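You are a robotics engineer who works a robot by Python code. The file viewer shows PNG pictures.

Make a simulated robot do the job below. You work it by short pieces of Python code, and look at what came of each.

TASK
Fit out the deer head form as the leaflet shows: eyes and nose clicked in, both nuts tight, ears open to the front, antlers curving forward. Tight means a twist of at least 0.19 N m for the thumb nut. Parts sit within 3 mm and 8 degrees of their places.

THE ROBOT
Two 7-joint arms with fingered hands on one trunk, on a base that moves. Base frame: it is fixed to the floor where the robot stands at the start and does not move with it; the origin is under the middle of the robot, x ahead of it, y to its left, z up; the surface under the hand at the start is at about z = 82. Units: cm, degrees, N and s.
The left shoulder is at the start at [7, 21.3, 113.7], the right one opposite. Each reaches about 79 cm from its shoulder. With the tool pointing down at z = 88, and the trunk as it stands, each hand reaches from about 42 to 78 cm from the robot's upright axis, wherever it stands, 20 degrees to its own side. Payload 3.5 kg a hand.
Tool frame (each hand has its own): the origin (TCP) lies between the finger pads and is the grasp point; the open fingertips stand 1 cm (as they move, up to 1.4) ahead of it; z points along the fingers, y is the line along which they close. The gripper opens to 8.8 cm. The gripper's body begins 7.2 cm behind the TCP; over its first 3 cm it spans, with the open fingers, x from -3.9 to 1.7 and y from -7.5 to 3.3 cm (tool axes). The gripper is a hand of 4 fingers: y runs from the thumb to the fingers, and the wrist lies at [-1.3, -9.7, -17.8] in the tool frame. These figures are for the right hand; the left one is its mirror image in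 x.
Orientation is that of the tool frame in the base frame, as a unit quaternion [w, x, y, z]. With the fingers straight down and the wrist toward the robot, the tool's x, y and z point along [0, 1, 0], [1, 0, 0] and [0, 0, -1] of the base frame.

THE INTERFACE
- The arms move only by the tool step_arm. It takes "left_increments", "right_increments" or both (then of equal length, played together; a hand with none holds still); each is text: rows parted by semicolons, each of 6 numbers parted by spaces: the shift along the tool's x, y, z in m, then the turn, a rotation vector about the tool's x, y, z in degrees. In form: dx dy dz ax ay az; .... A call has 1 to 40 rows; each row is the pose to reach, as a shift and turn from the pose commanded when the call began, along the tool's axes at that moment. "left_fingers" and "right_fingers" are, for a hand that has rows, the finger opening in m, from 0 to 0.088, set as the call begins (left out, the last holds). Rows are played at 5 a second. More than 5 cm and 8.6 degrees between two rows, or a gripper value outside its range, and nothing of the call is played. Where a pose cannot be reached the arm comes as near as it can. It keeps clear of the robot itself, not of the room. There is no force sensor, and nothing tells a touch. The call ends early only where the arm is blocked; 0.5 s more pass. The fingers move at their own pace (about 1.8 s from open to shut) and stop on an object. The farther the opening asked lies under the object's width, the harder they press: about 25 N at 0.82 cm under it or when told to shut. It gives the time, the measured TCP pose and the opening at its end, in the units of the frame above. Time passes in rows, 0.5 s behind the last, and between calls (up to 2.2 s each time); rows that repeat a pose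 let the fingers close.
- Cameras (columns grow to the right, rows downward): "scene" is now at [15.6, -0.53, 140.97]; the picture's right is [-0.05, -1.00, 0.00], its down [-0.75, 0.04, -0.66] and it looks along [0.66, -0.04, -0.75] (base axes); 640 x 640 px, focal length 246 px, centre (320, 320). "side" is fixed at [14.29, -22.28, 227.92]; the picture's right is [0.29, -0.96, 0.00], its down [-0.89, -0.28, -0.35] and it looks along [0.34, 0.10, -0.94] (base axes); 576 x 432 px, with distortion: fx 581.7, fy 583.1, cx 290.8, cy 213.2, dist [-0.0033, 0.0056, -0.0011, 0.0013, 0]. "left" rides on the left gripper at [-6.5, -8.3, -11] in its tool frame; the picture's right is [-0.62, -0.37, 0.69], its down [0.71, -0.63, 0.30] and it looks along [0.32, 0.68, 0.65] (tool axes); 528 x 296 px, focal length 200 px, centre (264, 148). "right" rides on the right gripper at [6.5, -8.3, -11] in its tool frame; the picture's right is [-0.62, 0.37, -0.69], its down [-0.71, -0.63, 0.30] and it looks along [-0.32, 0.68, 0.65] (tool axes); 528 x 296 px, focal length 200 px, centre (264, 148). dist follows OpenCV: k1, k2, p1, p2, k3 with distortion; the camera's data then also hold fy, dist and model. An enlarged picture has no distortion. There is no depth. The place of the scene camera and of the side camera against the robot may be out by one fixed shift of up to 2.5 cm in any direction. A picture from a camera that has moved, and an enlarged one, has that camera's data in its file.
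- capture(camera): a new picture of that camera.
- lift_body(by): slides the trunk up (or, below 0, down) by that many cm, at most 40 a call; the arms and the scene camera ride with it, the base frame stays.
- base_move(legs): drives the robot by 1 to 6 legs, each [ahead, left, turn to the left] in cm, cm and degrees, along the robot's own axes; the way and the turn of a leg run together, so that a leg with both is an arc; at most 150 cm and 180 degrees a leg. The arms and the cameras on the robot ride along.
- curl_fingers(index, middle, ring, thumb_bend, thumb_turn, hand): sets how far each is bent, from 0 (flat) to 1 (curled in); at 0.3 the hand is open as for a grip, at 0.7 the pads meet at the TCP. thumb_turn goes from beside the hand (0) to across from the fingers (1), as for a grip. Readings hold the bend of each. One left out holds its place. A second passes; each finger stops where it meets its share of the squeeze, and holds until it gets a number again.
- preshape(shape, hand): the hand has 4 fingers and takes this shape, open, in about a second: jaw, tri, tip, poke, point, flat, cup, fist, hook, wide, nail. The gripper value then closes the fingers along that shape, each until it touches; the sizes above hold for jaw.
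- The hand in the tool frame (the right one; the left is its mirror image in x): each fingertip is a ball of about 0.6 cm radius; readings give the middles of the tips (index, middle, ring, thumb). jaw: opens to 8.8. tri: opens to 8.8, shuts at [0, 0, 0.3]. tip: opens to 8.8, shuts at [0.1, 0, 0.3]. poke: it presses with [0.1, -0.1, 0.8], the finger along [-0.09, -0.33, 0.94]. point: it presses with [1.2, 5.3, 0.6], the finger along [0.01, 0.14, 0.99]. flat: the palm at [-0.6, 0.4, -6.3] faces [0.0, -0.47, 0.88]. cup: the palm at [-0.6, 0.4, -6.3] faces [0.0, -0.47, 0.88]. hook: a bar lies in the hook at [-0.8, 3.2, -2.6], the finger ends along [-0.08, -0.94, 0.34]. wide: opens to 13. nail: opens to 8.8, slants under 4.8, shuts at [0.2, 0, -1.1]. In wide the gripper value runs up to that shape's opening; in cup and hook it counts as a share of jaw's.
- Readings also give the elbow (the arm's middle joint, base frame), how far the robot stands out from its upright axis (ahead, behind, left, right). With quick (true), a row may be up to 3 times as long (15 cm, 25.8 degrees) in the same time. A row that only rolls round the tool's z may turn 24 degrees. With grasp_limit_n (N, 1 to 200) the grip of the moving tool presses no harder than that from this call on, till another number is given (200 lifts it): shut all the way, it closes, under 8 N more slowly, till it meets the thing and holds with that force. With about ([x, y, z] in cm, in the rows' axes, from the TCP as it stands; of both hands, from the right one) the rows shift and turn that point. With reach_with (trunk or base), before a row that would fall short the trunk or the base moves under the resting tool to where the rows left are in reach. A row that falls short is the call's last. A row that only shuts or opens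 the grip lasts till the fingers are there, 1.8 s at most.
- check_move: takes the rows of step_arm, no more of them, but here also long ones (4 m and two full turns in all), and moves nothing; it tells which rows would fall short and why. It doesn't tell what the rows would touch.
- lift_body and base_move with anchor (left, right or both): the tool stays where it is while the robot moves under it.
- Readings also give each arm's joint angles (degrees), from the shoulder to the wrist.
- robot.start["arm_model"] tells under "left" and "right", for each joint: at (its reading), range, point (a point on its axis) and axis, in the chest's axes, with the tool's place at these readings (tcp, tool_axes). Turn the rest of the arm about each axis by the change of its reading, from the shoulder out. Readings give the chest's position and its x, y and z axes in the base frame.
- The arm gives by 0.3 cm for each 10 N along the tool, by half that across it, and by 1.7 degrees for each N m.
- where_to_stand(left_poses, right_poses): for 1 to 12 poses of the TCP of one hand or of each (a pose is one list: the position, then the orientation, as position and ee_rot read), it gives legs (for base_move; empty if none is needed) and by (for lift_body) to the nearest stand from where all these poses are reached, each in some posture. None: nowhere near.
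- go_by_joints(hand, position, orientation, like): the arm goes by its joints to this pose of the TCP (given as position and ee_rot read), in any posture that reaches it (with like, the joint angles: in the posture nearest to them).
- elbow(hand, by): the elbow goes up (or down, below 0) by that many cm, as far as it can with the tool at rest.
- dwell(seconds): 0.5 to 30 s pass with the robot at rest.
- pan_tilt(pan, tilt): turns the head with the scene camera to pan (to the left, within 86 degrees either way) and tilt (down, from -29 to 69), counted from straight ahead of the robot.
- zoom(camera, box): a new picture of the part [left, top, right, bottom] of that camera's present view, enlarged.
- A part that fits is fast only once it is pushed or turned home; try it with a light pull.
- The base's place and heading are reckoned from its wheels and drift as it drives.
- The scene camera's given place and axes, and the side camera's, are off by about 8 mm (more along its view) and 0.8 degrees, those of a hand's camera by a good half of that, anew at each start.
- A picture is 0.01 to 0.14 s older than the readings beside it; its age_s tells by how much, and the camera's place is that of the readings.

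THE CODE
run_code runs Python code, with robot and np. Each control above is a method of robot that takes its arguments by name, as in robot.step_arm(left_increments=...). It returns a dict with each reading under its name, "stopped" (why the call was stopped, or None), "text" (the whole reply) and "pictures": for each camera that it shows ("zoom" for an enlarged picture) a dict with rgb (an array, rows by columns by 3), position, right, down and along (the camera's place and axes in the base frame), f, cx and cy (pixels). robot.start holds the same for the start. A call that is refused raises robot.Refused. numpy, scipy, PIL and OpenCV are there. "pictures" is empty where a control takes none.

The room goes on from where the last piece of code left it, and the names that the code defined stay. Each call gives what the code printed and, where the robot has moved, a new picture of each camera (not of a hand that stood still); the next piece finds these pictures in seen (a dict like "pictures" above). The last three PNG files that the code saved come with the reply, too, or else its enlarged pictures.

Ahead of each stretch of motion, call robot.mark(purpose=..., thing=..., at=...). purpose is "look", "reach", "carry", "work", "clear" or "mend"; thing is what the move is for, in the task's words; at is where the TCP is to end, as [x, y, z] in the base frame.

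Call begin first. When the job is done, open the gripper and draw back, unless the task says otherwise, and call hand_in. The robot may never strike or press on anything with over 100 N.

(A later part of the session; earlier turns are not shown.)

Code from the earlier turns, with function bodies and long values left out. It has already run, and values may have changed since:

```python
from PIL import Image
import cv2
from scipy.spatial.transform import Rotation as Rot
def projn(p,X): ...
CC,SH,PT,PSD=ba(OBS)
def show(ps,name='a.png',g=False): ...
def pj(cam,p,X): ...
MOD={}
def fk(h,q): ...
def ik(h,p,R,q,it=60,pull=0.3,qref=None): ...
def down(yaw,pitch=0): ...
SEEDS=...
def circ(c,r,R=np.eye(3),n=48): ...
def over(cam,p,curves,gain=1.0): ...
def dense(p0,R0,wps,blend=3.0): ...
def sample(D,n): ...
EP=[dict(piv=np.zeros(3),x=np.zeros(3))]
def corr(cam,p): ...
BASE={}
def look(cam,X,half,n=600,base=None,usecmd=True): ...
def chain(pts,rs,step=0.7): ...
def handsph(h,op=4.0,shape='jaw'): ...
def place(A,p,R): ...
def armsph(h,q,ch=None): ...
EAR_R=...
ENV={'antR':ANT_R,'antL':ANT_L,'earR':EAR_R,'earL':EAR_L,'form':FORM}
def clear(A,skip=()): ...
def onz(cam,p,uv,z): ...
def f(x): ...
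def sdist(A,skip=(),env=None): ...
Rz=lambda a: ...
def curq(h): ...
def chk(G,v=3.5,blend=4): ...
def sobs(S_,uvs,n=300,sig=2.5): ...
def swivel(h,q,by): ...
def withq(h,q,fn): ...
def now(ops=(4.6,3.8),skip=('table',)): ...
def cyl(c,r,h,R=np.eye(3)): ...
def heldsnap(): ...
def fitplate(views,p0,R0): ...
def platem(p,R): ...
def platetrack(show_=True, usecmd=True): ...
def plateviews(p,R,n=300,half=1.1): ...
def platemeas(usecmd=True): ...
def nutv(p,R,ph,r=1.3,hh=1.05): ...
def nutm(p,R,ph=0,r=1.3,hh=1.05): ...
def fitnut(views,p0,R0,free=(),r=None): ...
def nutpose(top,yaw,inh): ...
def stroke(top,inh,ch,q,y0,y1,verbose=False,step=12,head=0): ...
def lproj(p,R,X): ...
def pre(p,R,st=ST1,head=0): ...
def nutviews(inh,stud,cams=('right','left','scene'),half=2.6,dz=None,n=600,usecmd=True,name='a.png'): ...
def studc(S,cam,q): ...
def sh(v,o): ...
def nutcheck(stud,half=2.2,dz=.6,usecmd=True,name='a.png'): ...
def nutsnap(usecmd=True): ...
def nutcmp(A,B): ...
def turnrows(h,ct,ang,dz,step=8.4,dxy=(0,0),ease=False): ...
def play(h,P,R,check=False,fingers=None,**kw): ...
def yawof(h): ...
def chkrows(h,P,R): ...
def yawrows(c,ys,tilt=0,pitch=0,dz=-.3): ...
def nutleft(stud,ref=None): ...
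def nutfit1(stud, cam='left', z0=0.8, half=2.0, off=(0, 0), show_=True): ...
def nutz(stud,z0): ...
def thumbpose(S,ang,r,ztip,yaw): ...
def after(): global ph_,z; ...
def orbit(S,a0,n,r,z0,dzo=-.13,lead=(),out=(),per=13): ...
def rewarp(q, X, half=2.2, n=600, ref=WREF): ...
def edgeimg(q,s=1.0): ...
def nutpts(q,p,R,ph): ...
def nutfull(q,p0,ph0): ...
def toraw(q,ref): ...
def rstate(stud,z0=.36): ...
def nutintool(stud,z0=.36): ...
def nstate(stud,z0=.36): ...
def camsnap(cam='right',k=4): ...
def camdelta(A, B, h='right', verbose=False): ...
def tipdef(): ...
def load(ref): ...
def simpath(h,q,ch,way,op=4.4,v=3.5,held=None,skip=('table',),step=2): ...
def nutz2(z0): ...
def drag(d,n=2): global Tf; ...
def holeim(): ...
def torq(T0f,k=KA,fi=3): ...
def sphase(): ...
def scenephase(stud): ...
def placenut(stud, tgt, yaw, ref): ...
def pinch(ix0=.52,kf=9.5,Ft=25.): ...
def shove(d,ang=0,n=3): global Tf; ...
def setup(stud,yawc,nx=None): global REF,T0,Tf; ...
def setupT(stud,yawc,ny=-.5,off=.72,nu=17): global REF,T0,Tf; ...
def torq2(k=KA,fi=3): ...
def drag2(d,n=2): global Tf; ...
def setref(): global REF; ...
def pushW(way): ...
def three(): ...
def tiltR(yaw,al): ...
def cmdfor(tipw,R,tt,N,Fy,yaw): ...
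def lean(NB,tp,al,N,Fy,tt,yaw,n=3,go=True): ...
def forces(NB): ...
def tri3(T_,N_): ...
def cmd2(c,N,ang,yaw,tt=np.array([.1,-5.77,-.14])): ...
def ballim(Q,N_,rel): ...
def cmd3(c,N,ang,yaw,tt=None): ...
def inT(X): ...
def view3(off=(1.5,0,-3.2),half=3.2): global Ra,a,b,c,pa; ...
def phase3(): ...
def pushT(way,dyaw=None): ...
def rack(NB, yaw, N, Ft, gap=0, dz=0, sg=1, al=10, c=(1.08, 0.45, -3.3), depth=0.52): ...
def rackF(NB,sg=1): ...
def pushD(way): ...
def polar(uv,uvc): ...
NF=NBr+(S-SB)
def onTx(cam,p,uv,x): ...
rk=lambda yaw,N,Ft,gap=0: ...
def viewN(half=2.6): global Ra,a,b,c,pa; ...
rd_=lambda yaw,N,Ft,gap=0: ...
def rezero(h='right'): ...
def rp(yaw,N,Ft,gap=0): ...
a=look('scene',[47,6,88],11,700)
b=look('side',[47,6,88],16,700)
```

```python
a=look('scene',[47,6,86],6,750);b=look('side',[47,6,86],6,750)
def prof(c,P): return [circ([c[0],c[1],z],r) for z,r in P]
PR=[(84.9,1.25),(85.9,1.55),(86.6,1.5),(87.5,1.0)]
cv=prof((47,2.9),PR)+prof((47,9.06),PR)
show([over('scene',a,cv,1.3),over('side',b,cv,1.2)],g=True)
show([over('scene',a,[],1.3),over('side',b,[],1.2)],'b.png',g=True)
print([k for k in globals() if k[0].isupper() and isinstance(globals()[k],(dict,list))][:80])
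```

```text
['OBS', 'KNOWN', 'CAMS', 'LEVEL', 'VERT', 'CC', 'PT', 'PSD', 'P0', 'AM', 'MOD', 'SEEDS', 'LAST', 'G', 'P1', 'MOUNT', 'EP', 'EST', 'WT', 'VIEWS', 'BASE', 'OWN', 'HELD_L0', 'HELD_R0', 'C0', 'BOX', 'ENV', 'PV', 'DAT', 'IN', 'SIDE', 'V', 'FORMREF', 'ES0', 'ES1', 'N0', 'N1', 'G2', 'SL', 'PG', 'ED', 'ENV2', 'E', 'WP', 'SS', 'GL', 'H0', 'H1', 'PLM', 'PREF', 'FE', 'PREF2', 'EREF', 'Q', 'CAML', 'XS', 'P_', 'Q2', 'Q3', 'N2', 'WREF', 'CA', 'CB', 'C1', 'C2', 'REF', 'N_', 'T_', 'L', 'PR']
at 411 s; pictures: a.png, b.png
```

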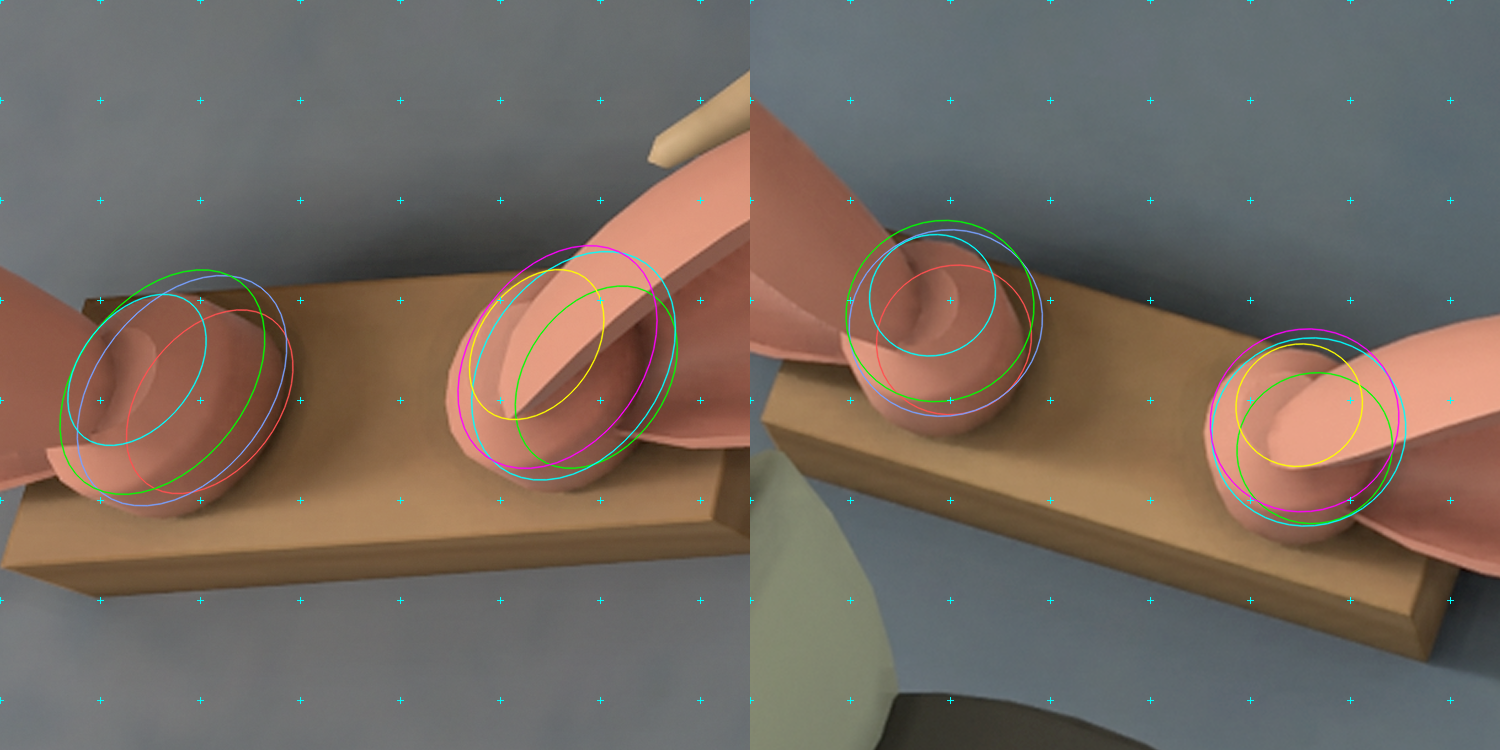

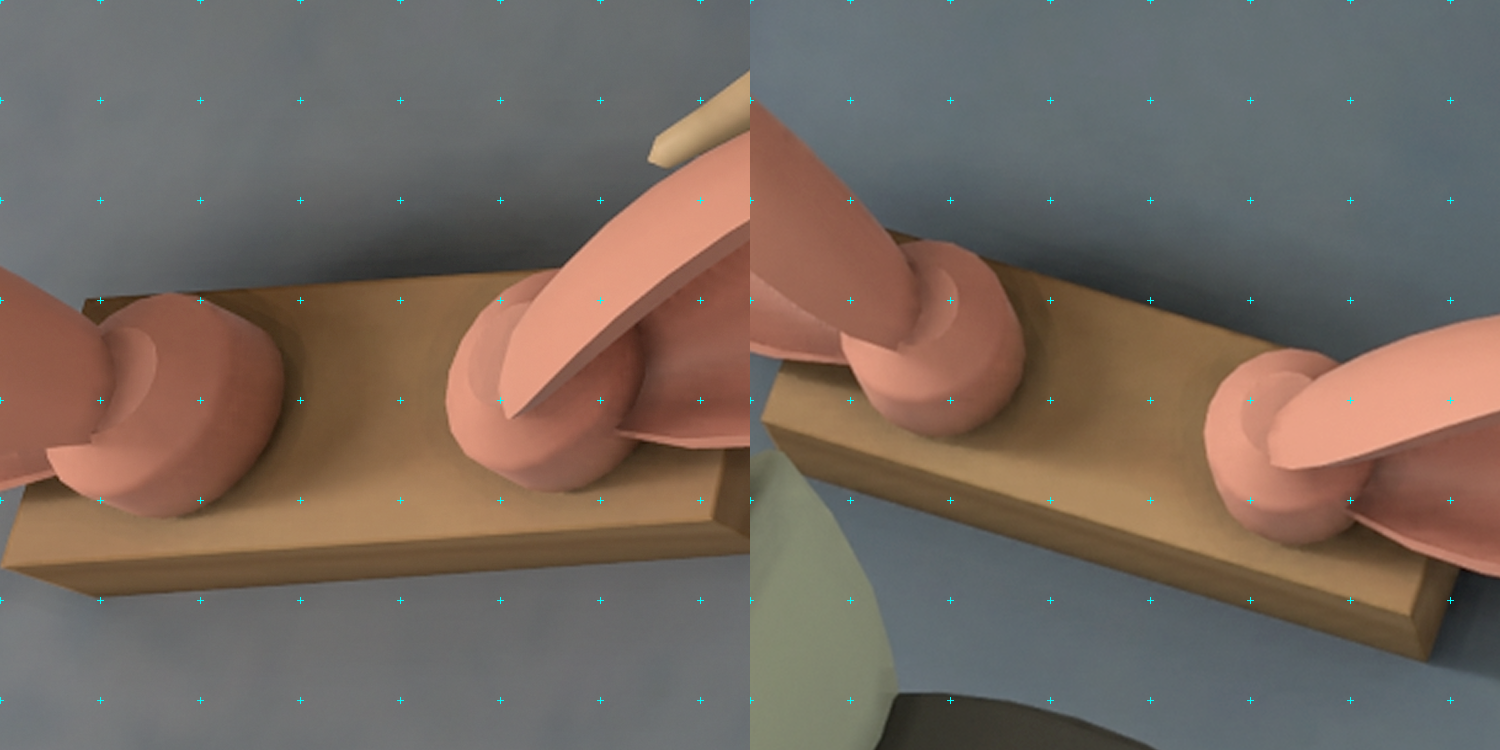

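```python
print([ (round(float(e['piv'][0]),1),round(float(e['piv'][1]),1)) for e in EP]);cand=[]
for (cam,t),p in BASE.items():
    if cam in('left','right') and t<43:
        q=dict(p);q['ep']=0;uv,d=projn(corr(cam,q),np.array([[46.7,3,87],[46.7,9,87]]))
        if (d>0).all() and ((uv[:,0]>0)&(uv[:,0]<528)&(uv[:,1]>0)&(uv[:,1]<296)).any(): cand.append((cam,t,np.round(q['position']),np.round(d)))
for c_ in cand: print(c_)
sel=cand[::max(1,len(cand)//9)][:9];ims=[]
for cam,t,_,_ in sel:
    im=BASE[(cam,t)]['rgb'].copy();cv2.putText(im,f'{cam} {t}',(3,14),0,.5,(255,255,255),1);ims.append(im)
while len(ims)%3: ims.append(ims[0]*0)
Image.fromarray(np.vstack([np.hstack(ims[i:i+3]) for i in range(0,len(ims),3)])).save('a.png')
```

```text
[(0.0, 0.0), (-0.3, -24.8), (20.1, -11.4), (2.4, -45.7), (13.9, -24.1), (21.2, -23.6)]
('left', 10.2, array([29., 29., 96.]), array([30., 26.]))
('left', 11.3, array([29., 29., 97.]), array([30., 26.]))
('left', 12.0, array([29., 29., 97.]), array([30., 26.]))
('right', 12.0, array([ 29., -11., 130.]), array([45., 48.]))
('left', 15.2, array([29., 29., 97.]), array([30., 26.]))
('left', 16.3, array([29., 29., 97.]), array([30., 26.]))
('left', 17.2, array([29., 29., 98.]), array([30., 26.]))
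('left', 19.6, array([29., 29., 97.]), array([30., 26.]))
('right', 19.6, array([ 29., -11., 130.]), array([45., 48.]))
('left', 24.0, array([29., 29., 98.]), array([31., 27.]))
('right', 24.0, array([ 29., -11., 130.]), array([45., 48.]))
('left', 25.4, array([29., 29., 95.]), array([29., 25.]))
('right', 25.4, array([ 29., -11., 130.]), array([46., 48.]))
('left', 27.1, array([29., 29., 95.]), array([29., 25.]))
('left', 28.0, array([29., 29., 96.]), array([29., 25.]))
('left', 29.4, array([29., 29., 98.]), array([31., 27.]))
('right', 29.4, array([ 29., -11., 130.]), array([45., 48.]))
('left', 34.1, array([ 29.,  37., 115.]), array([48., 43.]))
('left', 37.6, array([ 29.,  37., 115.]), array([48., 43.]))
('right', 41.2, array([ 29.,   0., 115.]), array([27., 31.]))
('left', 41.2, array([ 30.,  37., 115.]), array([48., 43.]))
at 411 s; pictures: a.png
```

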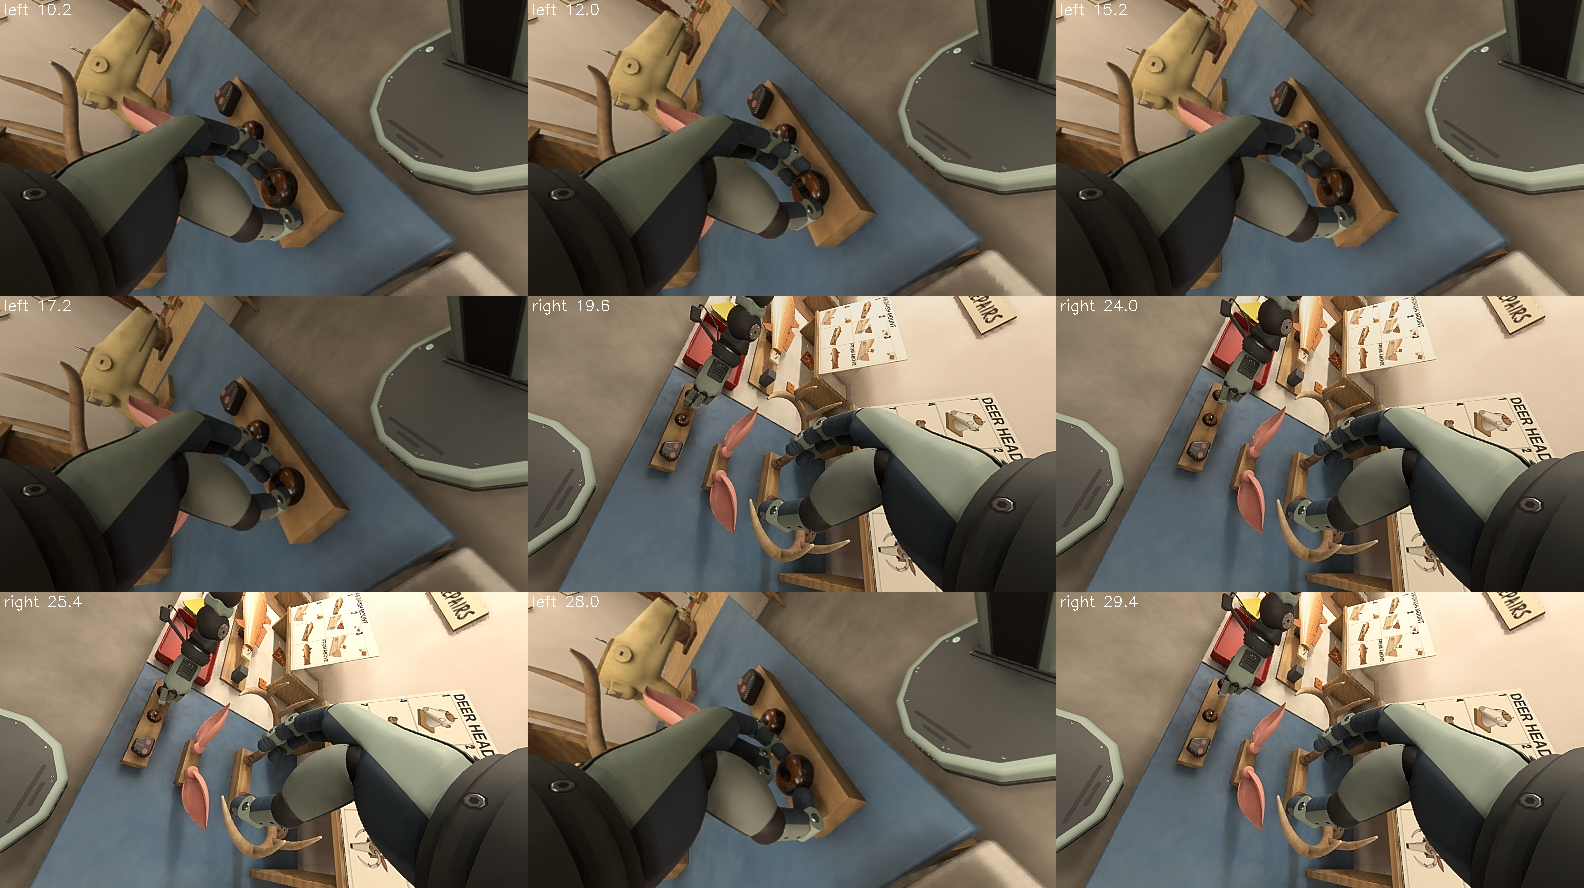

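```python
def pinkm(p):
    r,g,b_=[p['rgb'][...,i].astype(float) for i in range(3)];m=((r>1.42*g)&(b_>.7*g)&(r>70)).astype(np.uint8)
    return cv2.morphologyEx(m,cv2.MORPH_CLOSE,np.ones((5,5),np.uint8))
VW=[]
for cam in('scene','side'):
    for sgn,X in((1,[47.5,-2.5,89.5]),(-1,[47.5,14.5,89.5])):
        VW.append((cam,look(cam,X,9,600),sgn))
show([np.where(pinkm(p)[...,None]>0,p['rgb'],p['rgb']//3) for _,p,_ in VW[:2]],g=True);show([np.where(pinkm(p)[...,None]>0,p['rgb'],p['rgb']//3) for _,p,_ in VW[2:]],'b.png',g=True)
```

```text
at 411 s; pictures: a.png, b.png
```

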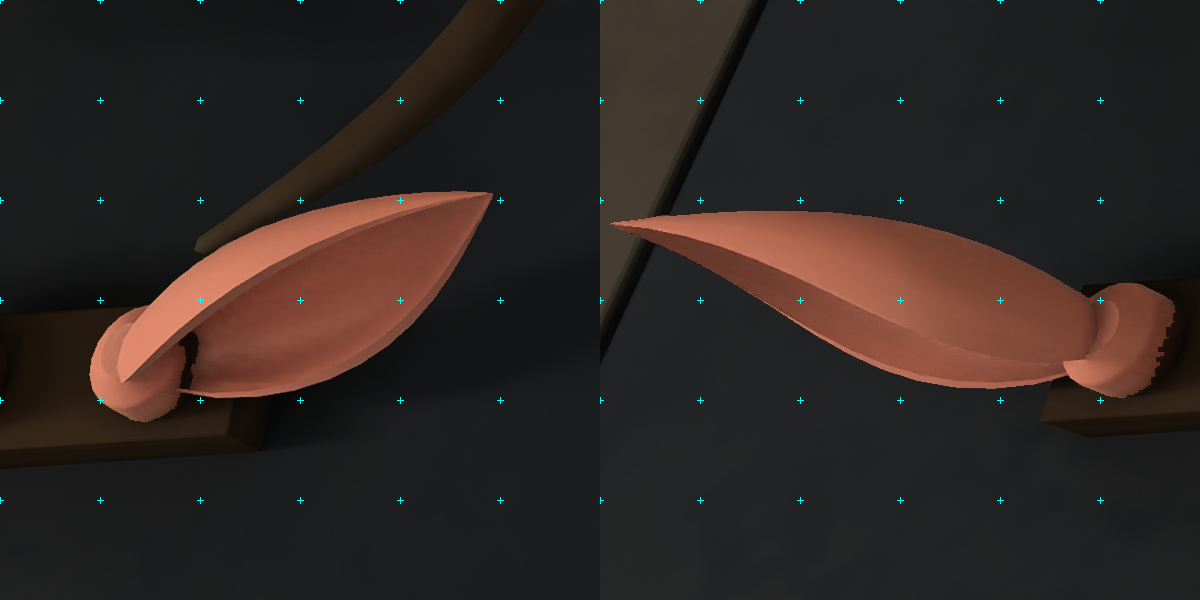

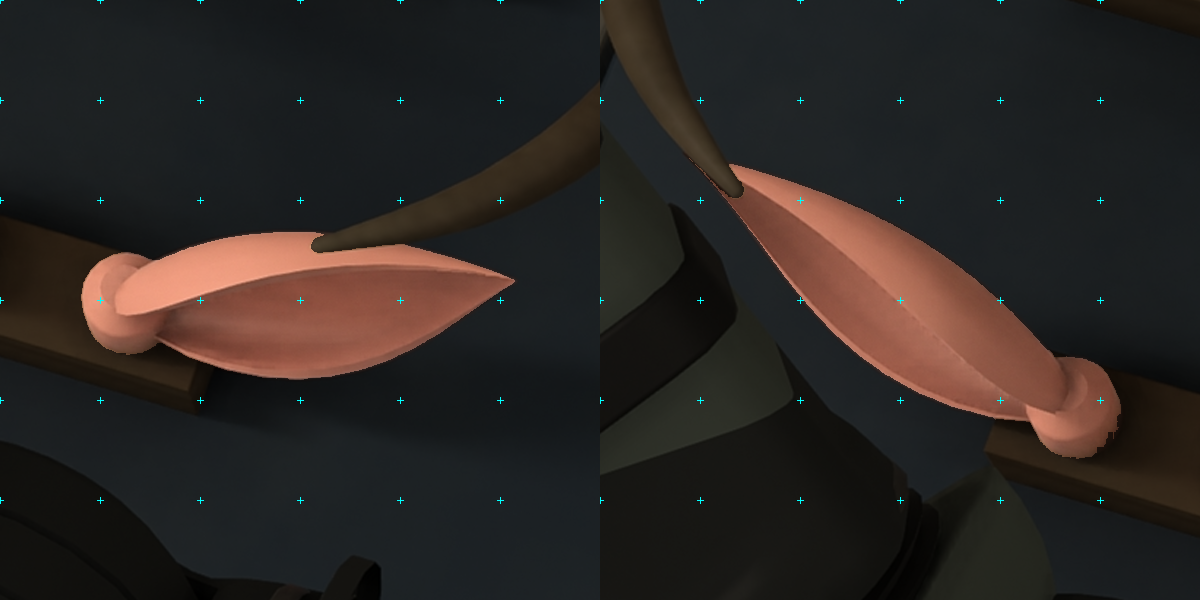

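```python
from scipy.interpolate import splprep,splev
def spl(P):
    P=np.array(P,float);tck,u=splprep(P.T,s=0,k=3);return np.array(splev(np.linspace(-.05,1.02,400),tck)).T
UP=[[(123,381),(160,335),(200,300),(250,265),(300,239),(350,219),(400,205),(450,197),(492,194)],[(495,361),(440,362),(380,353),(320,333),(260,308),(200,282),(140,259),(80,240),(12,224)],[(128,315),(170,308),(220,290),(270,276),(320,267),(380,264),(440,268),(515,281)],[(460,412),(420,395),(380,368),(330,330),(280,283),(230,240),(180,205),(143,190)]]
LO=[[(178,390),(220,397),(270,396),(320,385),(370,358),(410,322),(450,272),(492,194)],[(467,375),(430,385),(380,388),(330,382),(280,367),(230,342),(180,311),(120,274),(60,243),(12,224)],[(158,338),(200,359),(250,374),(300,379),(350,373),(400,356),(450,326),(515,281)],[(430,420),(380,415),(330,399),(280,370),(230,325),(180,265),(135,203)]]
YM=6.0
mr=lambda X,s:X if s>0 else X*[1,-1,1]+[0,2*YM,0]
RIM={}
for nm,C in(('up',UP),('lo',LO)):
    cs=[spl(c) for c in C];out=[]
    for uv in C[0]:
        zs=np.arange(84.5,95.5,.02);X=np.array([onz('scene',VW[0][1],uv,z) for z in zs[[0,-1]]]);X=X[0]+(X[1]-X[0])*np.linspace(0,1,len(zs))[:,None]
        e=sum(np.linalg.norm(pj(VW[i][0],VW[i][1],mr(X,VW[i][2]))[:,None]-cs[i][None],axis=2).min(1)**2 for i in(1,2,3));k=e.argmin();out.append(X[k]);print(nm,X[k],round(np.sqrt(e[k]/3),1))
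    RIM[nm]=np.array(out)
g=np.mgrid[44:52:.2,-10:5:.2,84.8:95:.2].reshape(3,-1).T;keep=np.ones(len(g),bool)
for cam,p,s in VW:
    uv=np.round(pj(cam,p,mr(g,s))).astype(int);m=cv2.dilate(pinkm(p),np.ones((5,5),np.uint8));ok=(uv>=0).all(1)&(uv<600).all(1);v=np.zeros(len(g),bool);v[ok]=m[uv[ok,1],uv[ok,0]]>0
    if cam=='side' and s<0: v|=g[:,1]<-6
    keep&=v
VOX=g[keep]
for y in np.arange(4.4,-9,-.8):
    s=VOX[abs(VOX[:,1]-y)<.1]
    if len(s): print('y %.1f x %.1f..%.1f z %.1f..%.1f'%(y,s[:,0].min(),s[:,0].max(),s[:,2].min(),s[:,2].max()),'xmax at z',[(round(z,1),round(s[abs(s[:,2]-z)<.11][:,0].max(),1)) for z in np.arange(85.2,94,1.) if (abs(s[:,2]-z)<.11).any()])
```

```text
up [45.67  2.09 89.76] 2.3
up [46.08 -0.12 93.28] 6.5
up [46.62 -1.5  94.5 ] 6.4
up [47.19 -3.03 95.44] 6.3
up [47.74 -4.27 95.48] 7.4
up [48.16 -5.56 95.48] 9.4
up [48.48 -6.83 95.3 ] 12.9
up [49.07 -7.65 93.4 ] 17.8
up [49.53 -8.36 91.56] 20.9
lo [45.99  1.88 86.14] 2.1
lo [45.84  0.75 85.58] 1.5
lo [45.96 -0.41 84.54] 0.9
lo [45.88 -2.47 86.2 ] 1.7
lo [46.35 -4.12 87.04] 1.7
lo [47.01 -5.5  88.16] 2.6
lo [47.91 -6.97 89.86] 1.3
lo [49.39 -8.52 92.16] 27.9
y 4.4 x 46.2..47.0 z 86.4..87.2 xmax at z [(np.float64(87.2), np.float64(46.8))]
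y 3.6 x 45.6..47.8 z 84.8..88.8 xmax at z [(np.float64(85.2), np.float64(47.8)), (np.float64(86.2), np.float64(47.8)), (np.float64(87.2), np.float64(47.8)), (np.float64(88.2), np.float64(47.4))]
y 2.8 x 45.4..48.2 z 84.8..90.8 xmax at z [(np.float64(85.2), np.float64(48.2)), (np.float64(86.2), np.float64(48.2)), (np.float64(87.2), np.float64(48.0)), (np.float64(88.2), np.float64(47.6)), (np.float64(89.2), np.float64(47.4)), (np.float64(90.2), np.float64(47.0))]
y 2.0 x 45.0..48.4 z 84.8..92.6 xmax at z [(np.float64(85.2), np.float64(48.4)), (np.float64(86.2), np.float64(48.0)), (np.float64(87.2), np.float64(47.8)), (np.float64(88.2), np.float64(47.6)), (np.float64(89.2), np.float64(47.4)), (np.float64(90.2), np.float64(47.2)), (np.float64(91.2), np.float64(47.0)), (np.float64(92.2), np.float64(46.4))]
y 1.2 x 44.8..48.4 z 84.8..94.4 xmax at z [(np.float64(85.2), np.float64(48.4)), (np.float64(86.2), np.float64(48.0)), (np.float64(87.2), np.float64(48.0)), (np.float64(88.2), np.float64(48.0)), (np.float64(89.2), np.float64(48.0)), (np.float64(90.2), np.float64(47.8)), (np.float64(91.2), np.float64(47.4)), (np.float64(92.2), np.float64(47.0)), (np.float64(93.2), np.float64(46.6))]
y 0.4 x 45.0..48.4 z 84.8..95.0 xmax at z [(np.float64(85.2), np.float64(48.4)), (np.float64(86.2), np.float64(48.4)), (np.float64(87.2), np.float64(48.4)), (np.float64(88.2), np.float64(48.4)), (np.float64(89.2), np.float64(48.4)), (np.float64(90.2), np.float64(48.2)), (np.float64(91.2), np.float64(48.0)), (np.float64(92.2), np.float64(47.6)), (np.float64(93.2), np.float64(47.0))]
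y -0.4 x 45.2..48.8 z 84.8..95.0 xmax at z [(np.float64(85.2), np.float64(48.8)), (np.float64(86.2), np.float64(48.8)), (np.float64(87.2), np.float64(48.8)), (np.float64(88.2), np.float64(48.8)), (np.float64(89.2), np.float64(48.8)), (np.float64(90.2), np.float64(48.6)), (np.float64(91.2), np.float64(48.4)), (np.float64(92.2), np.float64(48.2)), (np.float64(93.2), np.float64(47.6))]
y -1.2 x 45.4..49.0 z 84.8..95.0 xmax at z [(np.float64(85.2), np.float64(49.0)), (np.float64(86.2), np.float64(49.0)), (np.float64(87.2), np.float64(49.0)), (np.float64(88.2), np.float64(49.0)), (np.float64(89.2), np.float64(49.0)), (np.float64(90.2), np.float64(48.8)), (np.float64(91.2), np.float64(48.8)), (np.float64(92.2), np.float64(48.4)), (np.float64(93.2), np.float64(48.2))]
y -2.0 x 45.8..49.4 z 84.8..95.0 xmax at z [(np.float64(85.2), np.float64(49.4)), (np.float64(86.2), np.float64(49.4)), (np.float64(87.2), np.float64(49.4)), (np.float64(88.2), np.float64(49.4)), (np.float64(89.2), np.float64(49.2)), (np.float64(90.2), np.float64(49.2)), (np.float64(91.2), np.float64(49.0)), (np.float64(92.2), np.float64(48.8)), (np.float64(93.2), np.float64(48.4))]
y -2.8 x 46.0..49.8 z 84.8..95.0 xmax at z [(np.float64(85.2), np.float64(49.8)), (np.float64(86.2), np.float64(49.6)), (np.float64(87.2), np.float64(49.6)), (np.float64(88.2), np.float64(49.6)), (np.float64(89.2), np.float64(49.2)), (np.float64(90.2), np.float64(49.0)), (np.float64(91.2), np.float64(49.2)), (np.float64(92.2), np.float64(49.0)), (np.float64(93.2), np.float64(48.6))]
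y -3.6 x 46.2..50.0 z 84.8..95.0 xmax at z [(np.float64(85.2), np.float64(50.0)), (np.float64(86.2), np.float64(50.0)), (np.float64(87.2), np.float64(49.8)), (np.float64(88.2), np.float64(49.8)), (np.float64(89.2), np.float64(49.6)), (np.float64(90.2), np.float64(49.2)), (np.float64(91.2), np.float64(49.0)), (np.float64(92.2), np.float64(48.6)), (np.float64(93.2), np.float64(48.4))]
y -4.4 x 46.4..50.2 z 84.8..95.0 xmax at z [(np.float64(85.2), np.float64(50.2)), (np.float64(86.2), np.float64(50.2)), (np.float64(87.2), np.float64(50.0)), (np.float64(88.2), np.float64(50.0)), (np.float64(89.2), np.float64(49.8)), (np.float64(90.2), np.float64(49.6)), (np.float64(91.2), np.float64(49.4)), (np.float64(92.2), np.float64(49.0)), (np.float64(93.2), np.float64(48.6))]
y -5.2 x 46.8..50.4 z 84.8..95.0 xmax at z [(np.float64(85.2), np.float64(50.4)), (np.float64(86.2), np.float64(50.4)), (np.float64(87.2), np.float64(50.2)), (np.float64(88.2), np.float64(50.0)), (np.float64(89.2), np.float64(50.0)), (np.float64(90.2), np.float64(49.8)), (np.float64(91.2), np.float64(49.6)), (np.float64(92.2), np.float64(49.2)), (np.float64(93.2), np.float64(49.0))]
y -6.0 x 47.4..50.6 z 84.8..95.0 xmax at z [(np.float64(85.2), np.float64(50.6)), (np.float64(86.2), np.float64(50.4)), (np.float64(87.2), np.float64(50.4)), (np.float64(88.2), np.float64(50.2)), (np.float64(89.2), np.float64(50.0)), (np.float64(90.2), np.float64(49.8)), (np.float64(91.2), np.float64(49.6)), (np.float64(92.2), np.float64(49.4)), (np.float64(93.2), np.float64(49.0))]
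y -6.8 x 47.8..50.6 z 86.0..95.0 xmax at z [(np.float64(86.2), np.float64(50.6)), (np.float64(87.2), np.float64(50.4)), (np.float64(88.2), np.float64(50.2)), (np.float64(89.2), np.float64(50.2)), (np.float64(90.2), np.float64(49.8)), (np.float64(91.2), np.float64(49.6)), (np.float64(92.2), np.float64(49.4)), (np.float64(93.2), np.float64(49.2))]
y -7.6 x 48.4..50.2 z 88.6..95.0 xmax at z [(np.float64(89.2), np.float64(50.2)), (np.float64(90.2), np.float64(49.8)), (np.float64(91.2), np.float64(49.6)), (np.float64(92.2), np.float64(49.4)), (np.float64(93.2), np.float64(49.0))]
y -8.4 x 48.8..49.4 z 91.6..94.6 xmax at z [(np.float64(92.2), np.float64(49.4)), (np.float64(93.2), np.float64(49.0))]
at 411 s; pictures: none, as the robot has not moved
```

```python
def solveW(h,p,R,st,seeds=None,H=None,env=None,skip=('table',)):
    Rc=Rz(st[3]);ch=np.array(st[:3],float);out=[]
    for s in (SEEDS[h] if seeds is None else seeds):
        q,e,mg,pts=ik(h,Rc.T@(np.array(p,float)-ch),Rc.T@R,s,40)
        if e<.3:
            A=armsph(h,q,(ch,Rc));out.append((round(mg),np.round(q),np.round(Rc@pts[3]+ch),round(sdist(A,skip,env).min(),1)))
    out.sort(key=lambda a:-min(a[0],20)-2*min(a[3],4));return out[0] if out else None
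def antgrip(h,az=45,lean=(.29,.2)):
    s=1 if h=='right' else -1
    u=np.array([lean[0],s*lean[1],1.]);u/=np.linalg.norm(u);z=np.array([np.cos(np.radians(az)),s*np.sin(np.radians(az)),0]);z-=u*(z@u);z/=np.linalg.norm(z);x=u*s
    return np.c_[x,np.cross(z,x),z]
def antpose(h,az=45,dest=False):
    s=1 if h=='right' else -1;R=antgrip(h,az);c=np.array([63.1,6.02+s*6.05,88.8])
    if dest: c=c+np.array([60.75-62.45,(-36.55+s*3.61)-(6.02+s*5.62),106.14-85.7])
    return c-R@np.array([-.9*s,.35,-4.9]),R
print(len(SEEDS['left']))
import time;t0=time.time()
EN={k:v for k,v in ENV.items() if k not in('earR','earL')}
for st in [(21.4,-23.8,127,0),(21,-24,127,-25),(15,-24,127,-25),(15,-24,127,-40),(18,-28,127,-20),(15,-18,127,-40)]:
    print(st)
    for nm,(p,R) in dict(earpick=([46.65,3,86.2],down(0)),earput=([64.74,-43.9,100.8],down(0)),antpick=antpose('left'),antput=antpose('left',dest=True)).items():
        print('   ',nm,solveW('left',p,R,st,env=EN))
print(time.time()-t0)
```

```text
5
(21.4, -23.8, 127, 0)
    earpick (5, array([  56.,   76.,   36.,  139.,  -58.,   50., -127.]), array([ 34.,  26., 120.]), np.float64(8.9))
    earput (2, array([  47.,  -21.,  111.,   79.,   -9.,  102., -118.]), array([ 48., -15., 110.]), np.float64(3.0))
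    antpick (22, array([ 28.,  54.,  80., 104., -62.,  25., -49.]), array([ 37.,  20., 110.]), np.float64(3.3))
    antput (11, array([ 73., -12.,  74.,  99., -10., 104.,  -4.]), array([ 55., -11., 118.]), np.float64(4.7))
(21, -24, 127, -25)
    earpick (5, array([  90.,  121.,   -9.,  139.,  -55.,   28., -133.]), array([ 32.,  22., 124.]), np.float64(8.9))
    earput (9, array([119., -14.,  51.,  98.,  67.,   5.,  42.]), array([ 55., -27., 139.]), np.float64(9.9))
    antpick (17, array([136., 130., -25., 111., -57.,   9., -56.]), array([ 34.,  17., 111.]), np.float64(5.2))
    antput None
(15, -24, 127, -25)
    earpick (8, array([  92.,   91.,  -15.,  136.,  -69.,   40., -115.]), array([ 41.,  20., 124.]), np.float64(8.9))
    earput (14, array([115.,  -9.,  47.,  89.,  63.,   5.,  30.]), array([ 52., -25., 138.]), np.float64(9.9))
    antpick (20, array([144., 127., -23., 106., -49.,  14., -51.]), array([ 32.,  17., 110.]), np.float64(5.2))
    antput (6, array([ 74.,  20.,  78., 113.,  -6., 109.,   2.]), array([ 58., -12., 119.]), np.float64(4.8))
(15, -24, 127, -40)
    earpick (11, array([  78.,  122.,   -3.,  133.,  -58.,   26., -114.]), array([ 38.,  17., 127.]), np.float64(8.9))
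    earput (26, array([124.,   3.,  34., 107.,  58.,   7.,  44.]), array([ 54., -29., 142.]), np.float64(9.9))
    antpick (18, array([124., 129., -15., 104., -63.,  11., -42.]), array([ 37.,  14., 114.]), np.float64(5.2))
    antput None
(18, -28, 127, -20)
    earpick (10, array([ 115.,   85.,  -45.,  134.,  -71.,   34., -111.]), array([ 43.,  17., 125.]), np.float64(8.9))
    earput (13, array([118., -10.,  50.,  98.,  64.,   9.,  35.]), array([ 54., -26., 139.]), np.float64(9.9))
    antpick (21, array([141., 126., -21., 106., -46.,   9., -49.]), array([ 31.,  15., 111.]), np.float64(5.2))
    antput (2, array([ 82.,  16.,  66., 120., -18., 113.,   0.]), array([ 60., -15., 122.]), np.float64(6.2))
(15, -18, 127, -40)
    earpick (4, array([  96.,  127.,  -15.,  140.,  -62.,   35., -133.]), array([ 35.,  23., 122.]), np.float64(8.9))
    earput (20, array([119.,  -3.,  38.,  92.,  60.,   1.,  39.]), array([ 52., -26., 139.]), np.float64(9.9))
    antpick (14, array([134., 133., -22., 109., -64.,  16., -53.]), array([ 37.,  19., 111.]), np.float64(3.8))
    antput None
1.970046043395996
at 411 s; pictures: none, as the robot has not moved
```

```python
SD={'left':[[115,-9,47,89,63,5,30],[74,20,78,113,-6,109,2],[60,40,40,110,-40,30,-60],[120,60,0,110,-50,20,-80],[100,10,30,90,20,30,0]]}
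print(SEEDS['left'],SEEDS['right']);print(MOD['left']['rng'].T,MOD['right']['rng'].T,MOD['left']['q0'],MOD['right']['q0'])
SD['right']=SD['left']
KL=dict(earpick=([46.65,3,86.2],down(0)),earput=([64.74,-43.9,100.8],down(0)),antpick=antpose('left',70),antput=antpose('left',70,True))
KR=dict(earpick=([46.65,9,86.2],down(0)),earput=([64.7,-29.25,100.8],down(0)),antpick=antpose('right',50),antput=antpose('right',50,True))
for h,K,sts in [('left',KL,[(bx,by,z,hd) for bx,by in[(6,-30),(12,-30),(12,-24),(8,-36)] for hd in(-10,-25) for z in(127,118)]),('right',KR,[(bx,by,z,hd) for bx,by in[(6,0),(12,-4),(12,2),(6,-6)] for hd in(10,25) for z in(127,118)])]:
    for st in sts:
        r=[solveW(h,p,R,st,SD[h],env=EN) for p,R in K.values()];print(h,st,[(x[0],float(x[3])) if x else None for x in r])
```

```text
[array([164.71,  20.59,  41.8 ,  90.34,  56.77, -34.65, -25.03]), [60, 40, 0, 90, 0, 0, 0], [100, 60, 40, 90, 40, -40, -20], [20, 30, 0, 90, 0, 40, 0], [30, 60, -40, 100, 0, -40, 60]] [array([155.95,  14.3 ,  50.84,  67.22,  72.1 , -37.56, -40.86]), [60, 40, 0, 90, 0, 0, 0], [100, 60, 40, 90, 40, -40, -20], [20, 30, 0, 90, 0, 40, 0], [30, 60, -40, 100, 0, -40, 60]]
[[ -66.  -23. -147.    2.  -84. -115. -172.]
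 [ 170.  147.  147.  144.   84.  115.  172.]] [[ -66.  -23. -147.    2.  -84. -115. -172.]
 [ 170.  147.  147.  144.   84.  115.  172.]] [164.71  20.59  41.8   90.34  56.77 -34.65 -25.03] [155.95  14.3   50.84  67.22  72.1  -37.56 -40.86]
left (6, -30, 127, -10) [(24, 8.9), (13, 9.9), (38, 2.6), (40, 8.6)]
left (6, -30, 118, -10) [(12, 8.9), (11, 9.9), (55, 2.6), (36, 8.6)]
left (6, -30, 127, -25) [(21, 8.9), (27, 9.9), (18, 3.9), (26, 8.6)]
left (6, -30, 118, -25) [(10, 8.9), (27, 9.9), (43, 2.3), (22, 8.6)]
left (12, -30, 127, -10) [(17, 8.9), (16, 5.5), (35, 1.4), (29, 8.6)]
left (12, -30, 118, -10) [(3, 8.9), (12, 9.9), (43, 1.8), (25, 8.6)]
left (12, -30, 127, -25) [(18, 8.9), (24, 9.9), (18, 1.0), (17, 5.3)]
left (12, -30, 118, -25) [(3, 8.9), (25, 9.9), (40, 1.7), (12, 8.6)]
left (12, -24, 127, -10) [(11, 8.9), (10, 6.6), (44, 0.1), (31, 8.6)]
left (12, -24, 118, -10) [None, (7, 4.5), (37, 0.1), (32, 8.6)]
left (12, -24, 127, -25) [(10, 8.9), (17, 9.9), (22, -1.1), (26, 8.6)]
left (12, -24, 118, -25) [None, (17, 9.9), (31, 1.3), (22, 8.6)]
left (8, -36, 127, -10) [(29, 8.9), (21, 9.9), (34, 4.2), (29, 8.6)]
left (8, -36, 118, -10) [(18, 8.9), (21, 9.9), (54, 4.0), (24, 8.6)]
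left (8, -36, 127, -25) [(28, 8.9), (32, 9.9), (24, 5.2), (17, 8.6)]
left (8, -36, 118, -25) [(17, 8.9), (29, 9.9), (45, 4.4), (11, 8.6)]
right (6, 0, 127, 10) [(22, 5.6), (42, 9.9), (24, 0.6), (28, 9.2)]
right (6, 0, 118, 10) [(8, 8.9), (29, 9.9), (33, 1.4), (23, 9.2)]
right (6, 0, 127, 25) [(17, 3.9), (33, 9.9), (30, 4.0), (23, 9.2)]
right (6, 0, 118, 25) [(14, 8.9), (32, 9.9), (38, 2.1), (18, 9.2)]
right (12, -4, 127, 10) [(15, 3.3), (26, 9.9), (18, -0.2), (14, 9.2)]
right (12, -4, 118, 10) [(1, 3.4), (20, 9.9), (24, -0.0), (8, 9.2)]
right (12, -4, 127, 25) [(9, 0.8), (18, 9.9), (26, 2.4), (9, 9.2)]
right (12, -4, 118, 25) [(2, 8.9), (14, 9.9), (26, -3.8), (3, 9.2)]
right (12, 2, 127, 10) [(15, 3.2), (30, 9.9), (18, 2.2), (20, 9.2)]
right (12, 2, 118, 10) [(1, 8.9), (23, 9.9), (25, -0.2), (15, 9.2)]
right (12, 2, 127, 25) [(4, 8.9), (24, 9.9), (30, 4.1), (18, 9.2)]
right (12, 2, 118, 25) [(5, 8.9), (21, 9.9), (24, -2.7), (10, 9.2)]
right (6, -6, 127, 10) [(22, 5.2), (39, 9.9), (10, 0.6), (23, 9.2)]
right (6, -6, 118, 10) [(9, 5.8), (32, 9.9), (21, 1.7), (19, 9.2)]
right (6, -6, 127, 25) [(16, 4.0), (21, 9.9), (24, 1.6), (17, 9.2)]
right (6, -6, 118, 25) [(10, 8.9), (26, 9.9), (30, 0.8), (12, 9.2)]
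at 411 s; pictures: none, as the robot has not moved
```

```python
def earsph(side):
    # leaf and stub, in the rack
    up=np.array([(45.8,2.2,88.8),(46.2,.3,91.1),(46.7,-1.7,92.5),(47.3,-3.7,93.4),(48.1,-6.3,93.9),(48.9,-9,94)]);lo=np.array([(46,1.8,86),(46,.3,86),(46,-2.5,86.5),(46.4,-4.3,87.5),(47.6,-6.7,89.9),(48.9,-9,94)])
    dp=np.array([1.0,1.6,2.2,2.4,1.8,0]);L=[chain([[46.65,3,86.2],[46.65,3,86.3]],1.4)]
    for f in(0,.25,.5,.75,1): L.append(chain(up*(1-f)+lo*f+np.outer(dp,[1,0,0])*np.sin(np.pi*f),.4,.8))
    A=np.vstack(L)
    if side=='L': A[:,1]=12-A[:,1]
    return A
ENV['earR']=earsph('R');ENV['earL']=earsph('L')
def trisph(h,op=4.6):
    H=handsph(h,op);s=1 if h=='right' else -1
    n=len(chain([[-2.3,2,-6],[-2.3,2.2+(op/2+.65)*.6,-3.3],[-2.3,1.3+(op/2+.65)*.85,-1.2],[-2.3,op/2+.65,.3]],[.9,.85,.75,.62],1))
    return np.vstack([H[:-n],chain([[-2.4*s,2.4,-6.3],[-2.4*s,1.98,-2.92],[-2.2*s,.15,-3.65],[-2.1*s,-.6,-4.7]],[.9,.8,.7,.6],1)])
def simW(h,q,st,way,H,v=3.5,skip=('table',),step=2,env=None,blend=4,start=None):
    Rc=Rz(st[3]);ch=np.array(st[:3],float);t,R0,_,_=fk(h,q);p0,R0=(Rc@t+ch,Rc@R0) if start is None else start;D=dense(p0,R0,way,blend);n=2
    while True:
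        P,R=sample(D,n);Pa=np.vstack([p0,P]);Ra=np.concatenate([[R0],R])
        if np.linalg.norm(np.diff(Pa,axis=0),axis=1).max()<=v and max(np.degrees(Rot.from_matrix(Ra[i].T@Ra[i+1]).magnitude()) for i in range(n))<=8.2: break
        n+=1
    for i,(p,Q) in enumerate(zip(P,R)):
        q,e,m,pts=ik(h,Rc.T@(p-ch),Rc.T@Q,q,14,pull=.05);c=clear(place(H,p,Q),skip);k=min(c,key=c.get);c2=clear(armsph(h,q,(ch,Rc)),[s for s in skip if s!='table']);k2=min(c2,key=c2.get)
        if step and(i%step==0 or i==n-1): print(' ',i+1,np.round(p),np.round(q),'err',round(e,1),'mg',round(m),'elb',np.round(Rc@pts[3]+ch),'hand',k,round(c[k],1),'arm',k2,round(c2[k2],1))
    return q
stN=(21.4,-23.85,127,.3);stA=(7.3,1,127,15);HR=trisph('right')
q=simW('right',curq('right'),stN,[(np.array([52.3,-37.3,102.5]),tiltR(100,15)),(np.array([52,-37,109]),tiltR(90,12)),(np.array([62,-33,116]),down(35))],HR,skip=('table',))
print(Rz(15)@fk('right',q)[0]+np.array(stA[:3]))
q1=simW('right',q,stA,[(np.array([46.65,9,100]),down(0)),(np.array([46.65,9,86.2]),down(0))],HR)
q2=simW('right',q1,stA,[(np.array([46.65,9,91]),down(0)),(np.array([38,5,96]),down(0)),(np.array([38,-5,108]),down(0)),(np.array([45,-25,112]),down(0)),(np.array([64.7,-29.25,110]),down(0)),(np.array([64.7,-29.25,100.8]),down(0))],HR,skip=('table','earL'))
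```

```text
1 [ 53. -37. 102.] [ 131.   11.  -18.  128.  -55.  -24. -108.] err 0.0 mg 16 elb [ 52. -52. 144.] hand plate -0.2 arm plate 11.4
  3 [ 52. -37. 108.] [ 146.   10.  -22.  138.  -53.  -23. -101.] err 0.0 mg 6 elb [ 47. -51. 150.] hand plate 3.6 arm plate 17.0
  5 [ 54. -36. 111.] [154.   6. -21. 141. -52. -15. -85.] err 0.0 mg 3 elb [ 43. -49. 152.] hand plate 4.1 arm plate 19.3
  7 [ 57. -35. 112.] [160.   0. -17. 141. -48.  -7. -66.] err 0.0 mg 3 elb [ 41. -46. 154.] hand plate 5.0 arm plate 20.8
  9 [ 59. -34. 114.] [165.  -7. -11. 139. -42.  -1. -44.] err 0.0 mg 5 elb [ 38. -42. 155.] hand plate 6.8 arm plate 22.4
  11 [ 62. -33. 116.] [170. -11.  -3. 135. -32.  -1. -24.] err 0.2 mg 0 elb [ 36. -39. 155.] hand plate 8.3 arm plate 23.9
  12 [ 62. -33. 116.] [170. -11.  -0. 135. -28.  -2. -20.] err 1.0 mg 0 elb [ 36. -40. 155.] hand plate 8.6 arm plate 23.9
[ 48.69   2.4  115.38]
  1 [ 49.   3. 115.] [169. -10.   3. 135. -24.   1. -18.] err 0.0 mg 1 elb [ 26. -11. 155.] hand antR 11.9 arm antR 23.3
  3 [ 48.   4. 111.] [165. -12.  15. 137.  -8.  11.   1.] err 0.0 mg 5 elb [ 27.  -8. 154.] hand antR 9.8 arm antR 21.8
  5 [ 48.   6. 107.] [156. -17.  29. 135.  14.  16.  27.] err 0.0 mg 6 elb [ 30.  -5. 152.] hand antL 9.2 arm antR 20.1
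  7 [ 47.   8. 102.] [143. -20.  40. 129.  38.  14.  49.] err 0.0 mg 3 elb [ 34.  -2. 147.] hand antL 7.2 arm antR 18.3
  9 [47.  9. 97.] [125. -22.  43. 120.  54.  16.  58.] err 0.0 mg 1 elb [ 38.   0. 141.] hand antL 5.1 arm antL 13.8
  11 [47.  9. 90.] [108. -21.  39. 111.  61.  25.  56.] err 0.0 mg 2 elb [ 41.   1. 133.] hand earL 1.4 arm antL 9.9
  13 [47.  9. 86.] [ 97. -19.  39. 105.  64.  31.  52.] err 0.0 mg 4 elb [ 43.   0. 128.] hand erack 0.6 arm antL 8.9
  1 [47.  9. 87.] [ 98. -17.  41. 107.  67.  30.  51.] err 0.0 mg 6 elb [ 43.  -1. 129.] hand erack 1.7 arm antL 9.1
  3 [45.  8. 92.] [106. -16.  48. 117.  73.  27.  59.] err 0.0 mg 7 elb [ 43.  -1. 133.] hand earR 5.0 arm antL 12.6
  5 [39.  6. 95.] [112. -23.  53. 132.  79.  22.  79.] err 0.0 mg 0 elb [ 40.   2. 136.] hand earR 6.0 arm antR 17.6
  7 [ 38.   2. 100.] [124. -21.  60. 144.  77.  17.  88.] err 3.0 mg 0 elb [ 38.   0. 141.] hand antR 5.4 arm antR 20.1
  9 [ 38.  -3. 105.] [139.  -6.  67. 144.  72.  10.  84.] err 16.6 mg 0 elb [ 37.  -7. 148.] hand antR 4.7 arm antR 24.2
  11 [ 39.  -8. 109.] [152.  25.  65. 144.  70.   2.  63.] err 26.9 mg 0 elb [ 35. -24. 151.] hand antR 6.7 arm antR 28.7
  13 [ 41. -14. 110.] [162.  60.  52. 144.  81.   1.  30.] err 26.4 mg 0 elb [ 32. -40. 142.] hand antR 9.1 arm leaflet 27.1
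  15 [ 43. -20. 111.] [170.  88.  53. 144.  84.  -4.  -2.] err 21.0 mg 0 elb [ 29. -46. 130.] hand antR 11.7 arm form 28.4
  17 [ 47. -25. 112.] [127.  97.  95. 144.  84.   1. -22.] err 15.3 mg 0 elb [ 26. -47. 127.] hand plate 11.8 arm form 27.0
  19 [ 54. -27. 111.] [109.  92.  96. 136.  84.  14. -34.] err 3.5 mg 0 elb [ 28. -46. 128.] hand plate 6.7 arm plate 24.1
  21 [ 60. -28. 110.] [107.  87.  91. 118.  79.  17. -46.] err 0.0 mg 5 elb [ 31. -45. 128.] hand plate 4.6 arm plate 20.4
  23 [ 65. -29. 108.] [104.  82.  85. 107.  69.  18. -55.] err 0.0 mg 15 elb [ 33. -44. 128.] hand plate 2.4 arm plate 16.6
  25 [ 65. -29. 102.] [ 98.  83.  78. 106.  56.  22. -58.] err 0.0 mg 28 elb [ 33. -44. 127.] hand plate 1.1 arm plate 11.0
  26 [ 65. -29. 101.] [ 97.  83.  77. 106.  53.  22. -59.] err 0.0 mg 31 elb [ 33. -44. 127.] hand plate 0.7 arm plate 9.9
at 411 s; pictures: none, as the robot has not moved
```

```python
def family(h,p,R,st,q0,env=None):
    Rc=Rz(st[3]);ch=np.array(st[:3],float);q,e,m,_=ik(h,Rc.T@(np.array(p,float)-ch),Rc.T@R,q0,60,pull=0);out=[];lo,hi=MOD[h]['rng'].T
    for sg in(-1,1):
        qq=q.copy();prev=None
        for i in range(40):
            t,Rt,pts,axs=fk(h,qq);J=np.vstack([np.cross(axs,t-pts).T/20,axs.T]);n=np.linalg.svd(J)[2][-1]
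            n=n*np.sign(n@prev) if prev is not None else n*sg*np.sign(n[2]);prev=n
            qq,e,m,pts=ik(h,Rc.T@(np.array(p,float)-ch),Rc.T@R,qq+n*8,4,pull=0)
            if m<1 or e>.2: break
            if i%3==0: out.append((sg*i,np.round(qq),round(m),np.round(Rc@pts[3]+ch),round(sdist(armsph(h,qq,(ch,Rc)),(),env).min(),1)))
    for o in sorted(out,key=lambda o:o[0]): print('  ',*o[1:])
for st in[(-2,0,127,10),(-2,4,120,10)]:
    print(st);family('right',[46.65,9,86.2],down(0),st,[97,-10,39,90,54,31,42])
    print(' carry');family('right',[46.5,-8,109],down(0),st,[130,10,39,120,54,31,42])
```

```text
(-2, 0, 127, 10)
   [ 99. -19.  32.  85.  47.  20.  28.] 4 [ 33.  -4. 129.] 8.9
   [ 95. -13.  41.  84.  53.  26.  21.] 10 [ 35.  -7. 127.] 8.9
   [87. -5. 55. 82. 61. 35. 10.] 18 [ 36. -10. 124.] 8.9
   [78.  1. 69. 80. 67. 45. -0.] 17 [ 36. -13. 120.] 8.9
   [ 69.   5.  84.  79.  71.  56. -11.] 13 [ 35. -15. 116.] 8.9
   [ 59.   7.  98.  79.  71.  66. -24.] 13 [ 34. -16. 112.] 7.4
   [ 51.   9. 110.  81.  65.  75. -40.] 19 [ 32. -17. 109.] 6.1
   [ 44.  10. 117.  84.  53.  80. -57.] 30 [ 30. -18. 107.] 5.6
   [ 39.  11. 119.  87.  38.  82. -74.] 28 [ 28. -19. 105.] 5.8
   [ 36.  11. 118.  89.  21.  84. -90.] 29 [ 27. -20. 104.] 6.7
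   [  34.   11.  117.   89.    3.   84. -106.] 30 [ 26. -20. 103.] 8.0
   [  33.   10.  115.   89.  -15.   84. -121.] 31 [ 26. -19. 103.] 8.9
   [  32.    8.  114.   87.  -33.   83. -138.] 31 [ 25. -18. 102.] 8.9
   [  30.    4.  114.   85.  -49.   81. -154.] 18 [ 24. -16. 102.] 8.9
 carry
   [156. -22.   0. 129.  -5.  10.  26.] 1 [ 20.  -7. 151.] 21.7
   [154.  -8.  11. 129.  12.  10.  22.] 15 [ 22. -13. 152.] 21.7
   [151.   5.  21. 129.  28.  11.  19.] 15 [ 25. -18. 152.] 21.7
   [145.  17.  33. 128.  44.  13.  15.] 16 [ 28. -23. 149.] 21.7
   [139.  23.  42. 128.  54.  14.  13.] 16 [ 29. -26. 147.] 21.7
   [129.  31.  56. 127.  68.  17.  11.] 16 [ 32. -29. 143.] 21.7
   [118.  36.  71. 126.  81.  20.   9.] 3 [ 33. -31. 138.] 21.7
(-2, 4, 120, 10)
   [113. -11.  36. 102.  48.  21.  30.] 12 [ 34.  -4. 129.] 8.9
   [107.  -4.  44. 101.  56.  25.  24.] 19 [ 36.  -7. 127.] 8.9
   [98.  4. 58. 99. 67. 32. 17.] 17 [ 37. -10. 123.] 8.9
   [88.  9. 72. 97. 78. 41. 10.] 6 [ 38. -13. 118.] 8.9
 carry
   [168. -10.  -2. 130.  -3.  -2.  14.] 2 [ 16.  -9. 148.] 21.7
   [167.   3.   8. 130.  14.  -1.  11.] 3 [ 18. -15. 148.] 21.7
   [164.  15.  19. 130.  30.  -0.   8.] 6 [ 20. -21. 147.] 21.7
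   [158.  27.  31. 129.  46.   1.   5.] 12 [ 22. -25. 144.] 21.7
   [153.  33.  41. 129.  56.   3.   3.] 15 [ 24. -28. 142.] 21.7
   [143.  40.  56. 128.  70.   5.   1.] 14 [ 27. -30. 138.] 21.7
   [131.  45.  72. 127.  82.   7.  -0.] 2 [ 29. -31. 134.] 21.7
at 411 s; pictures: none, as the robot has not moved
```

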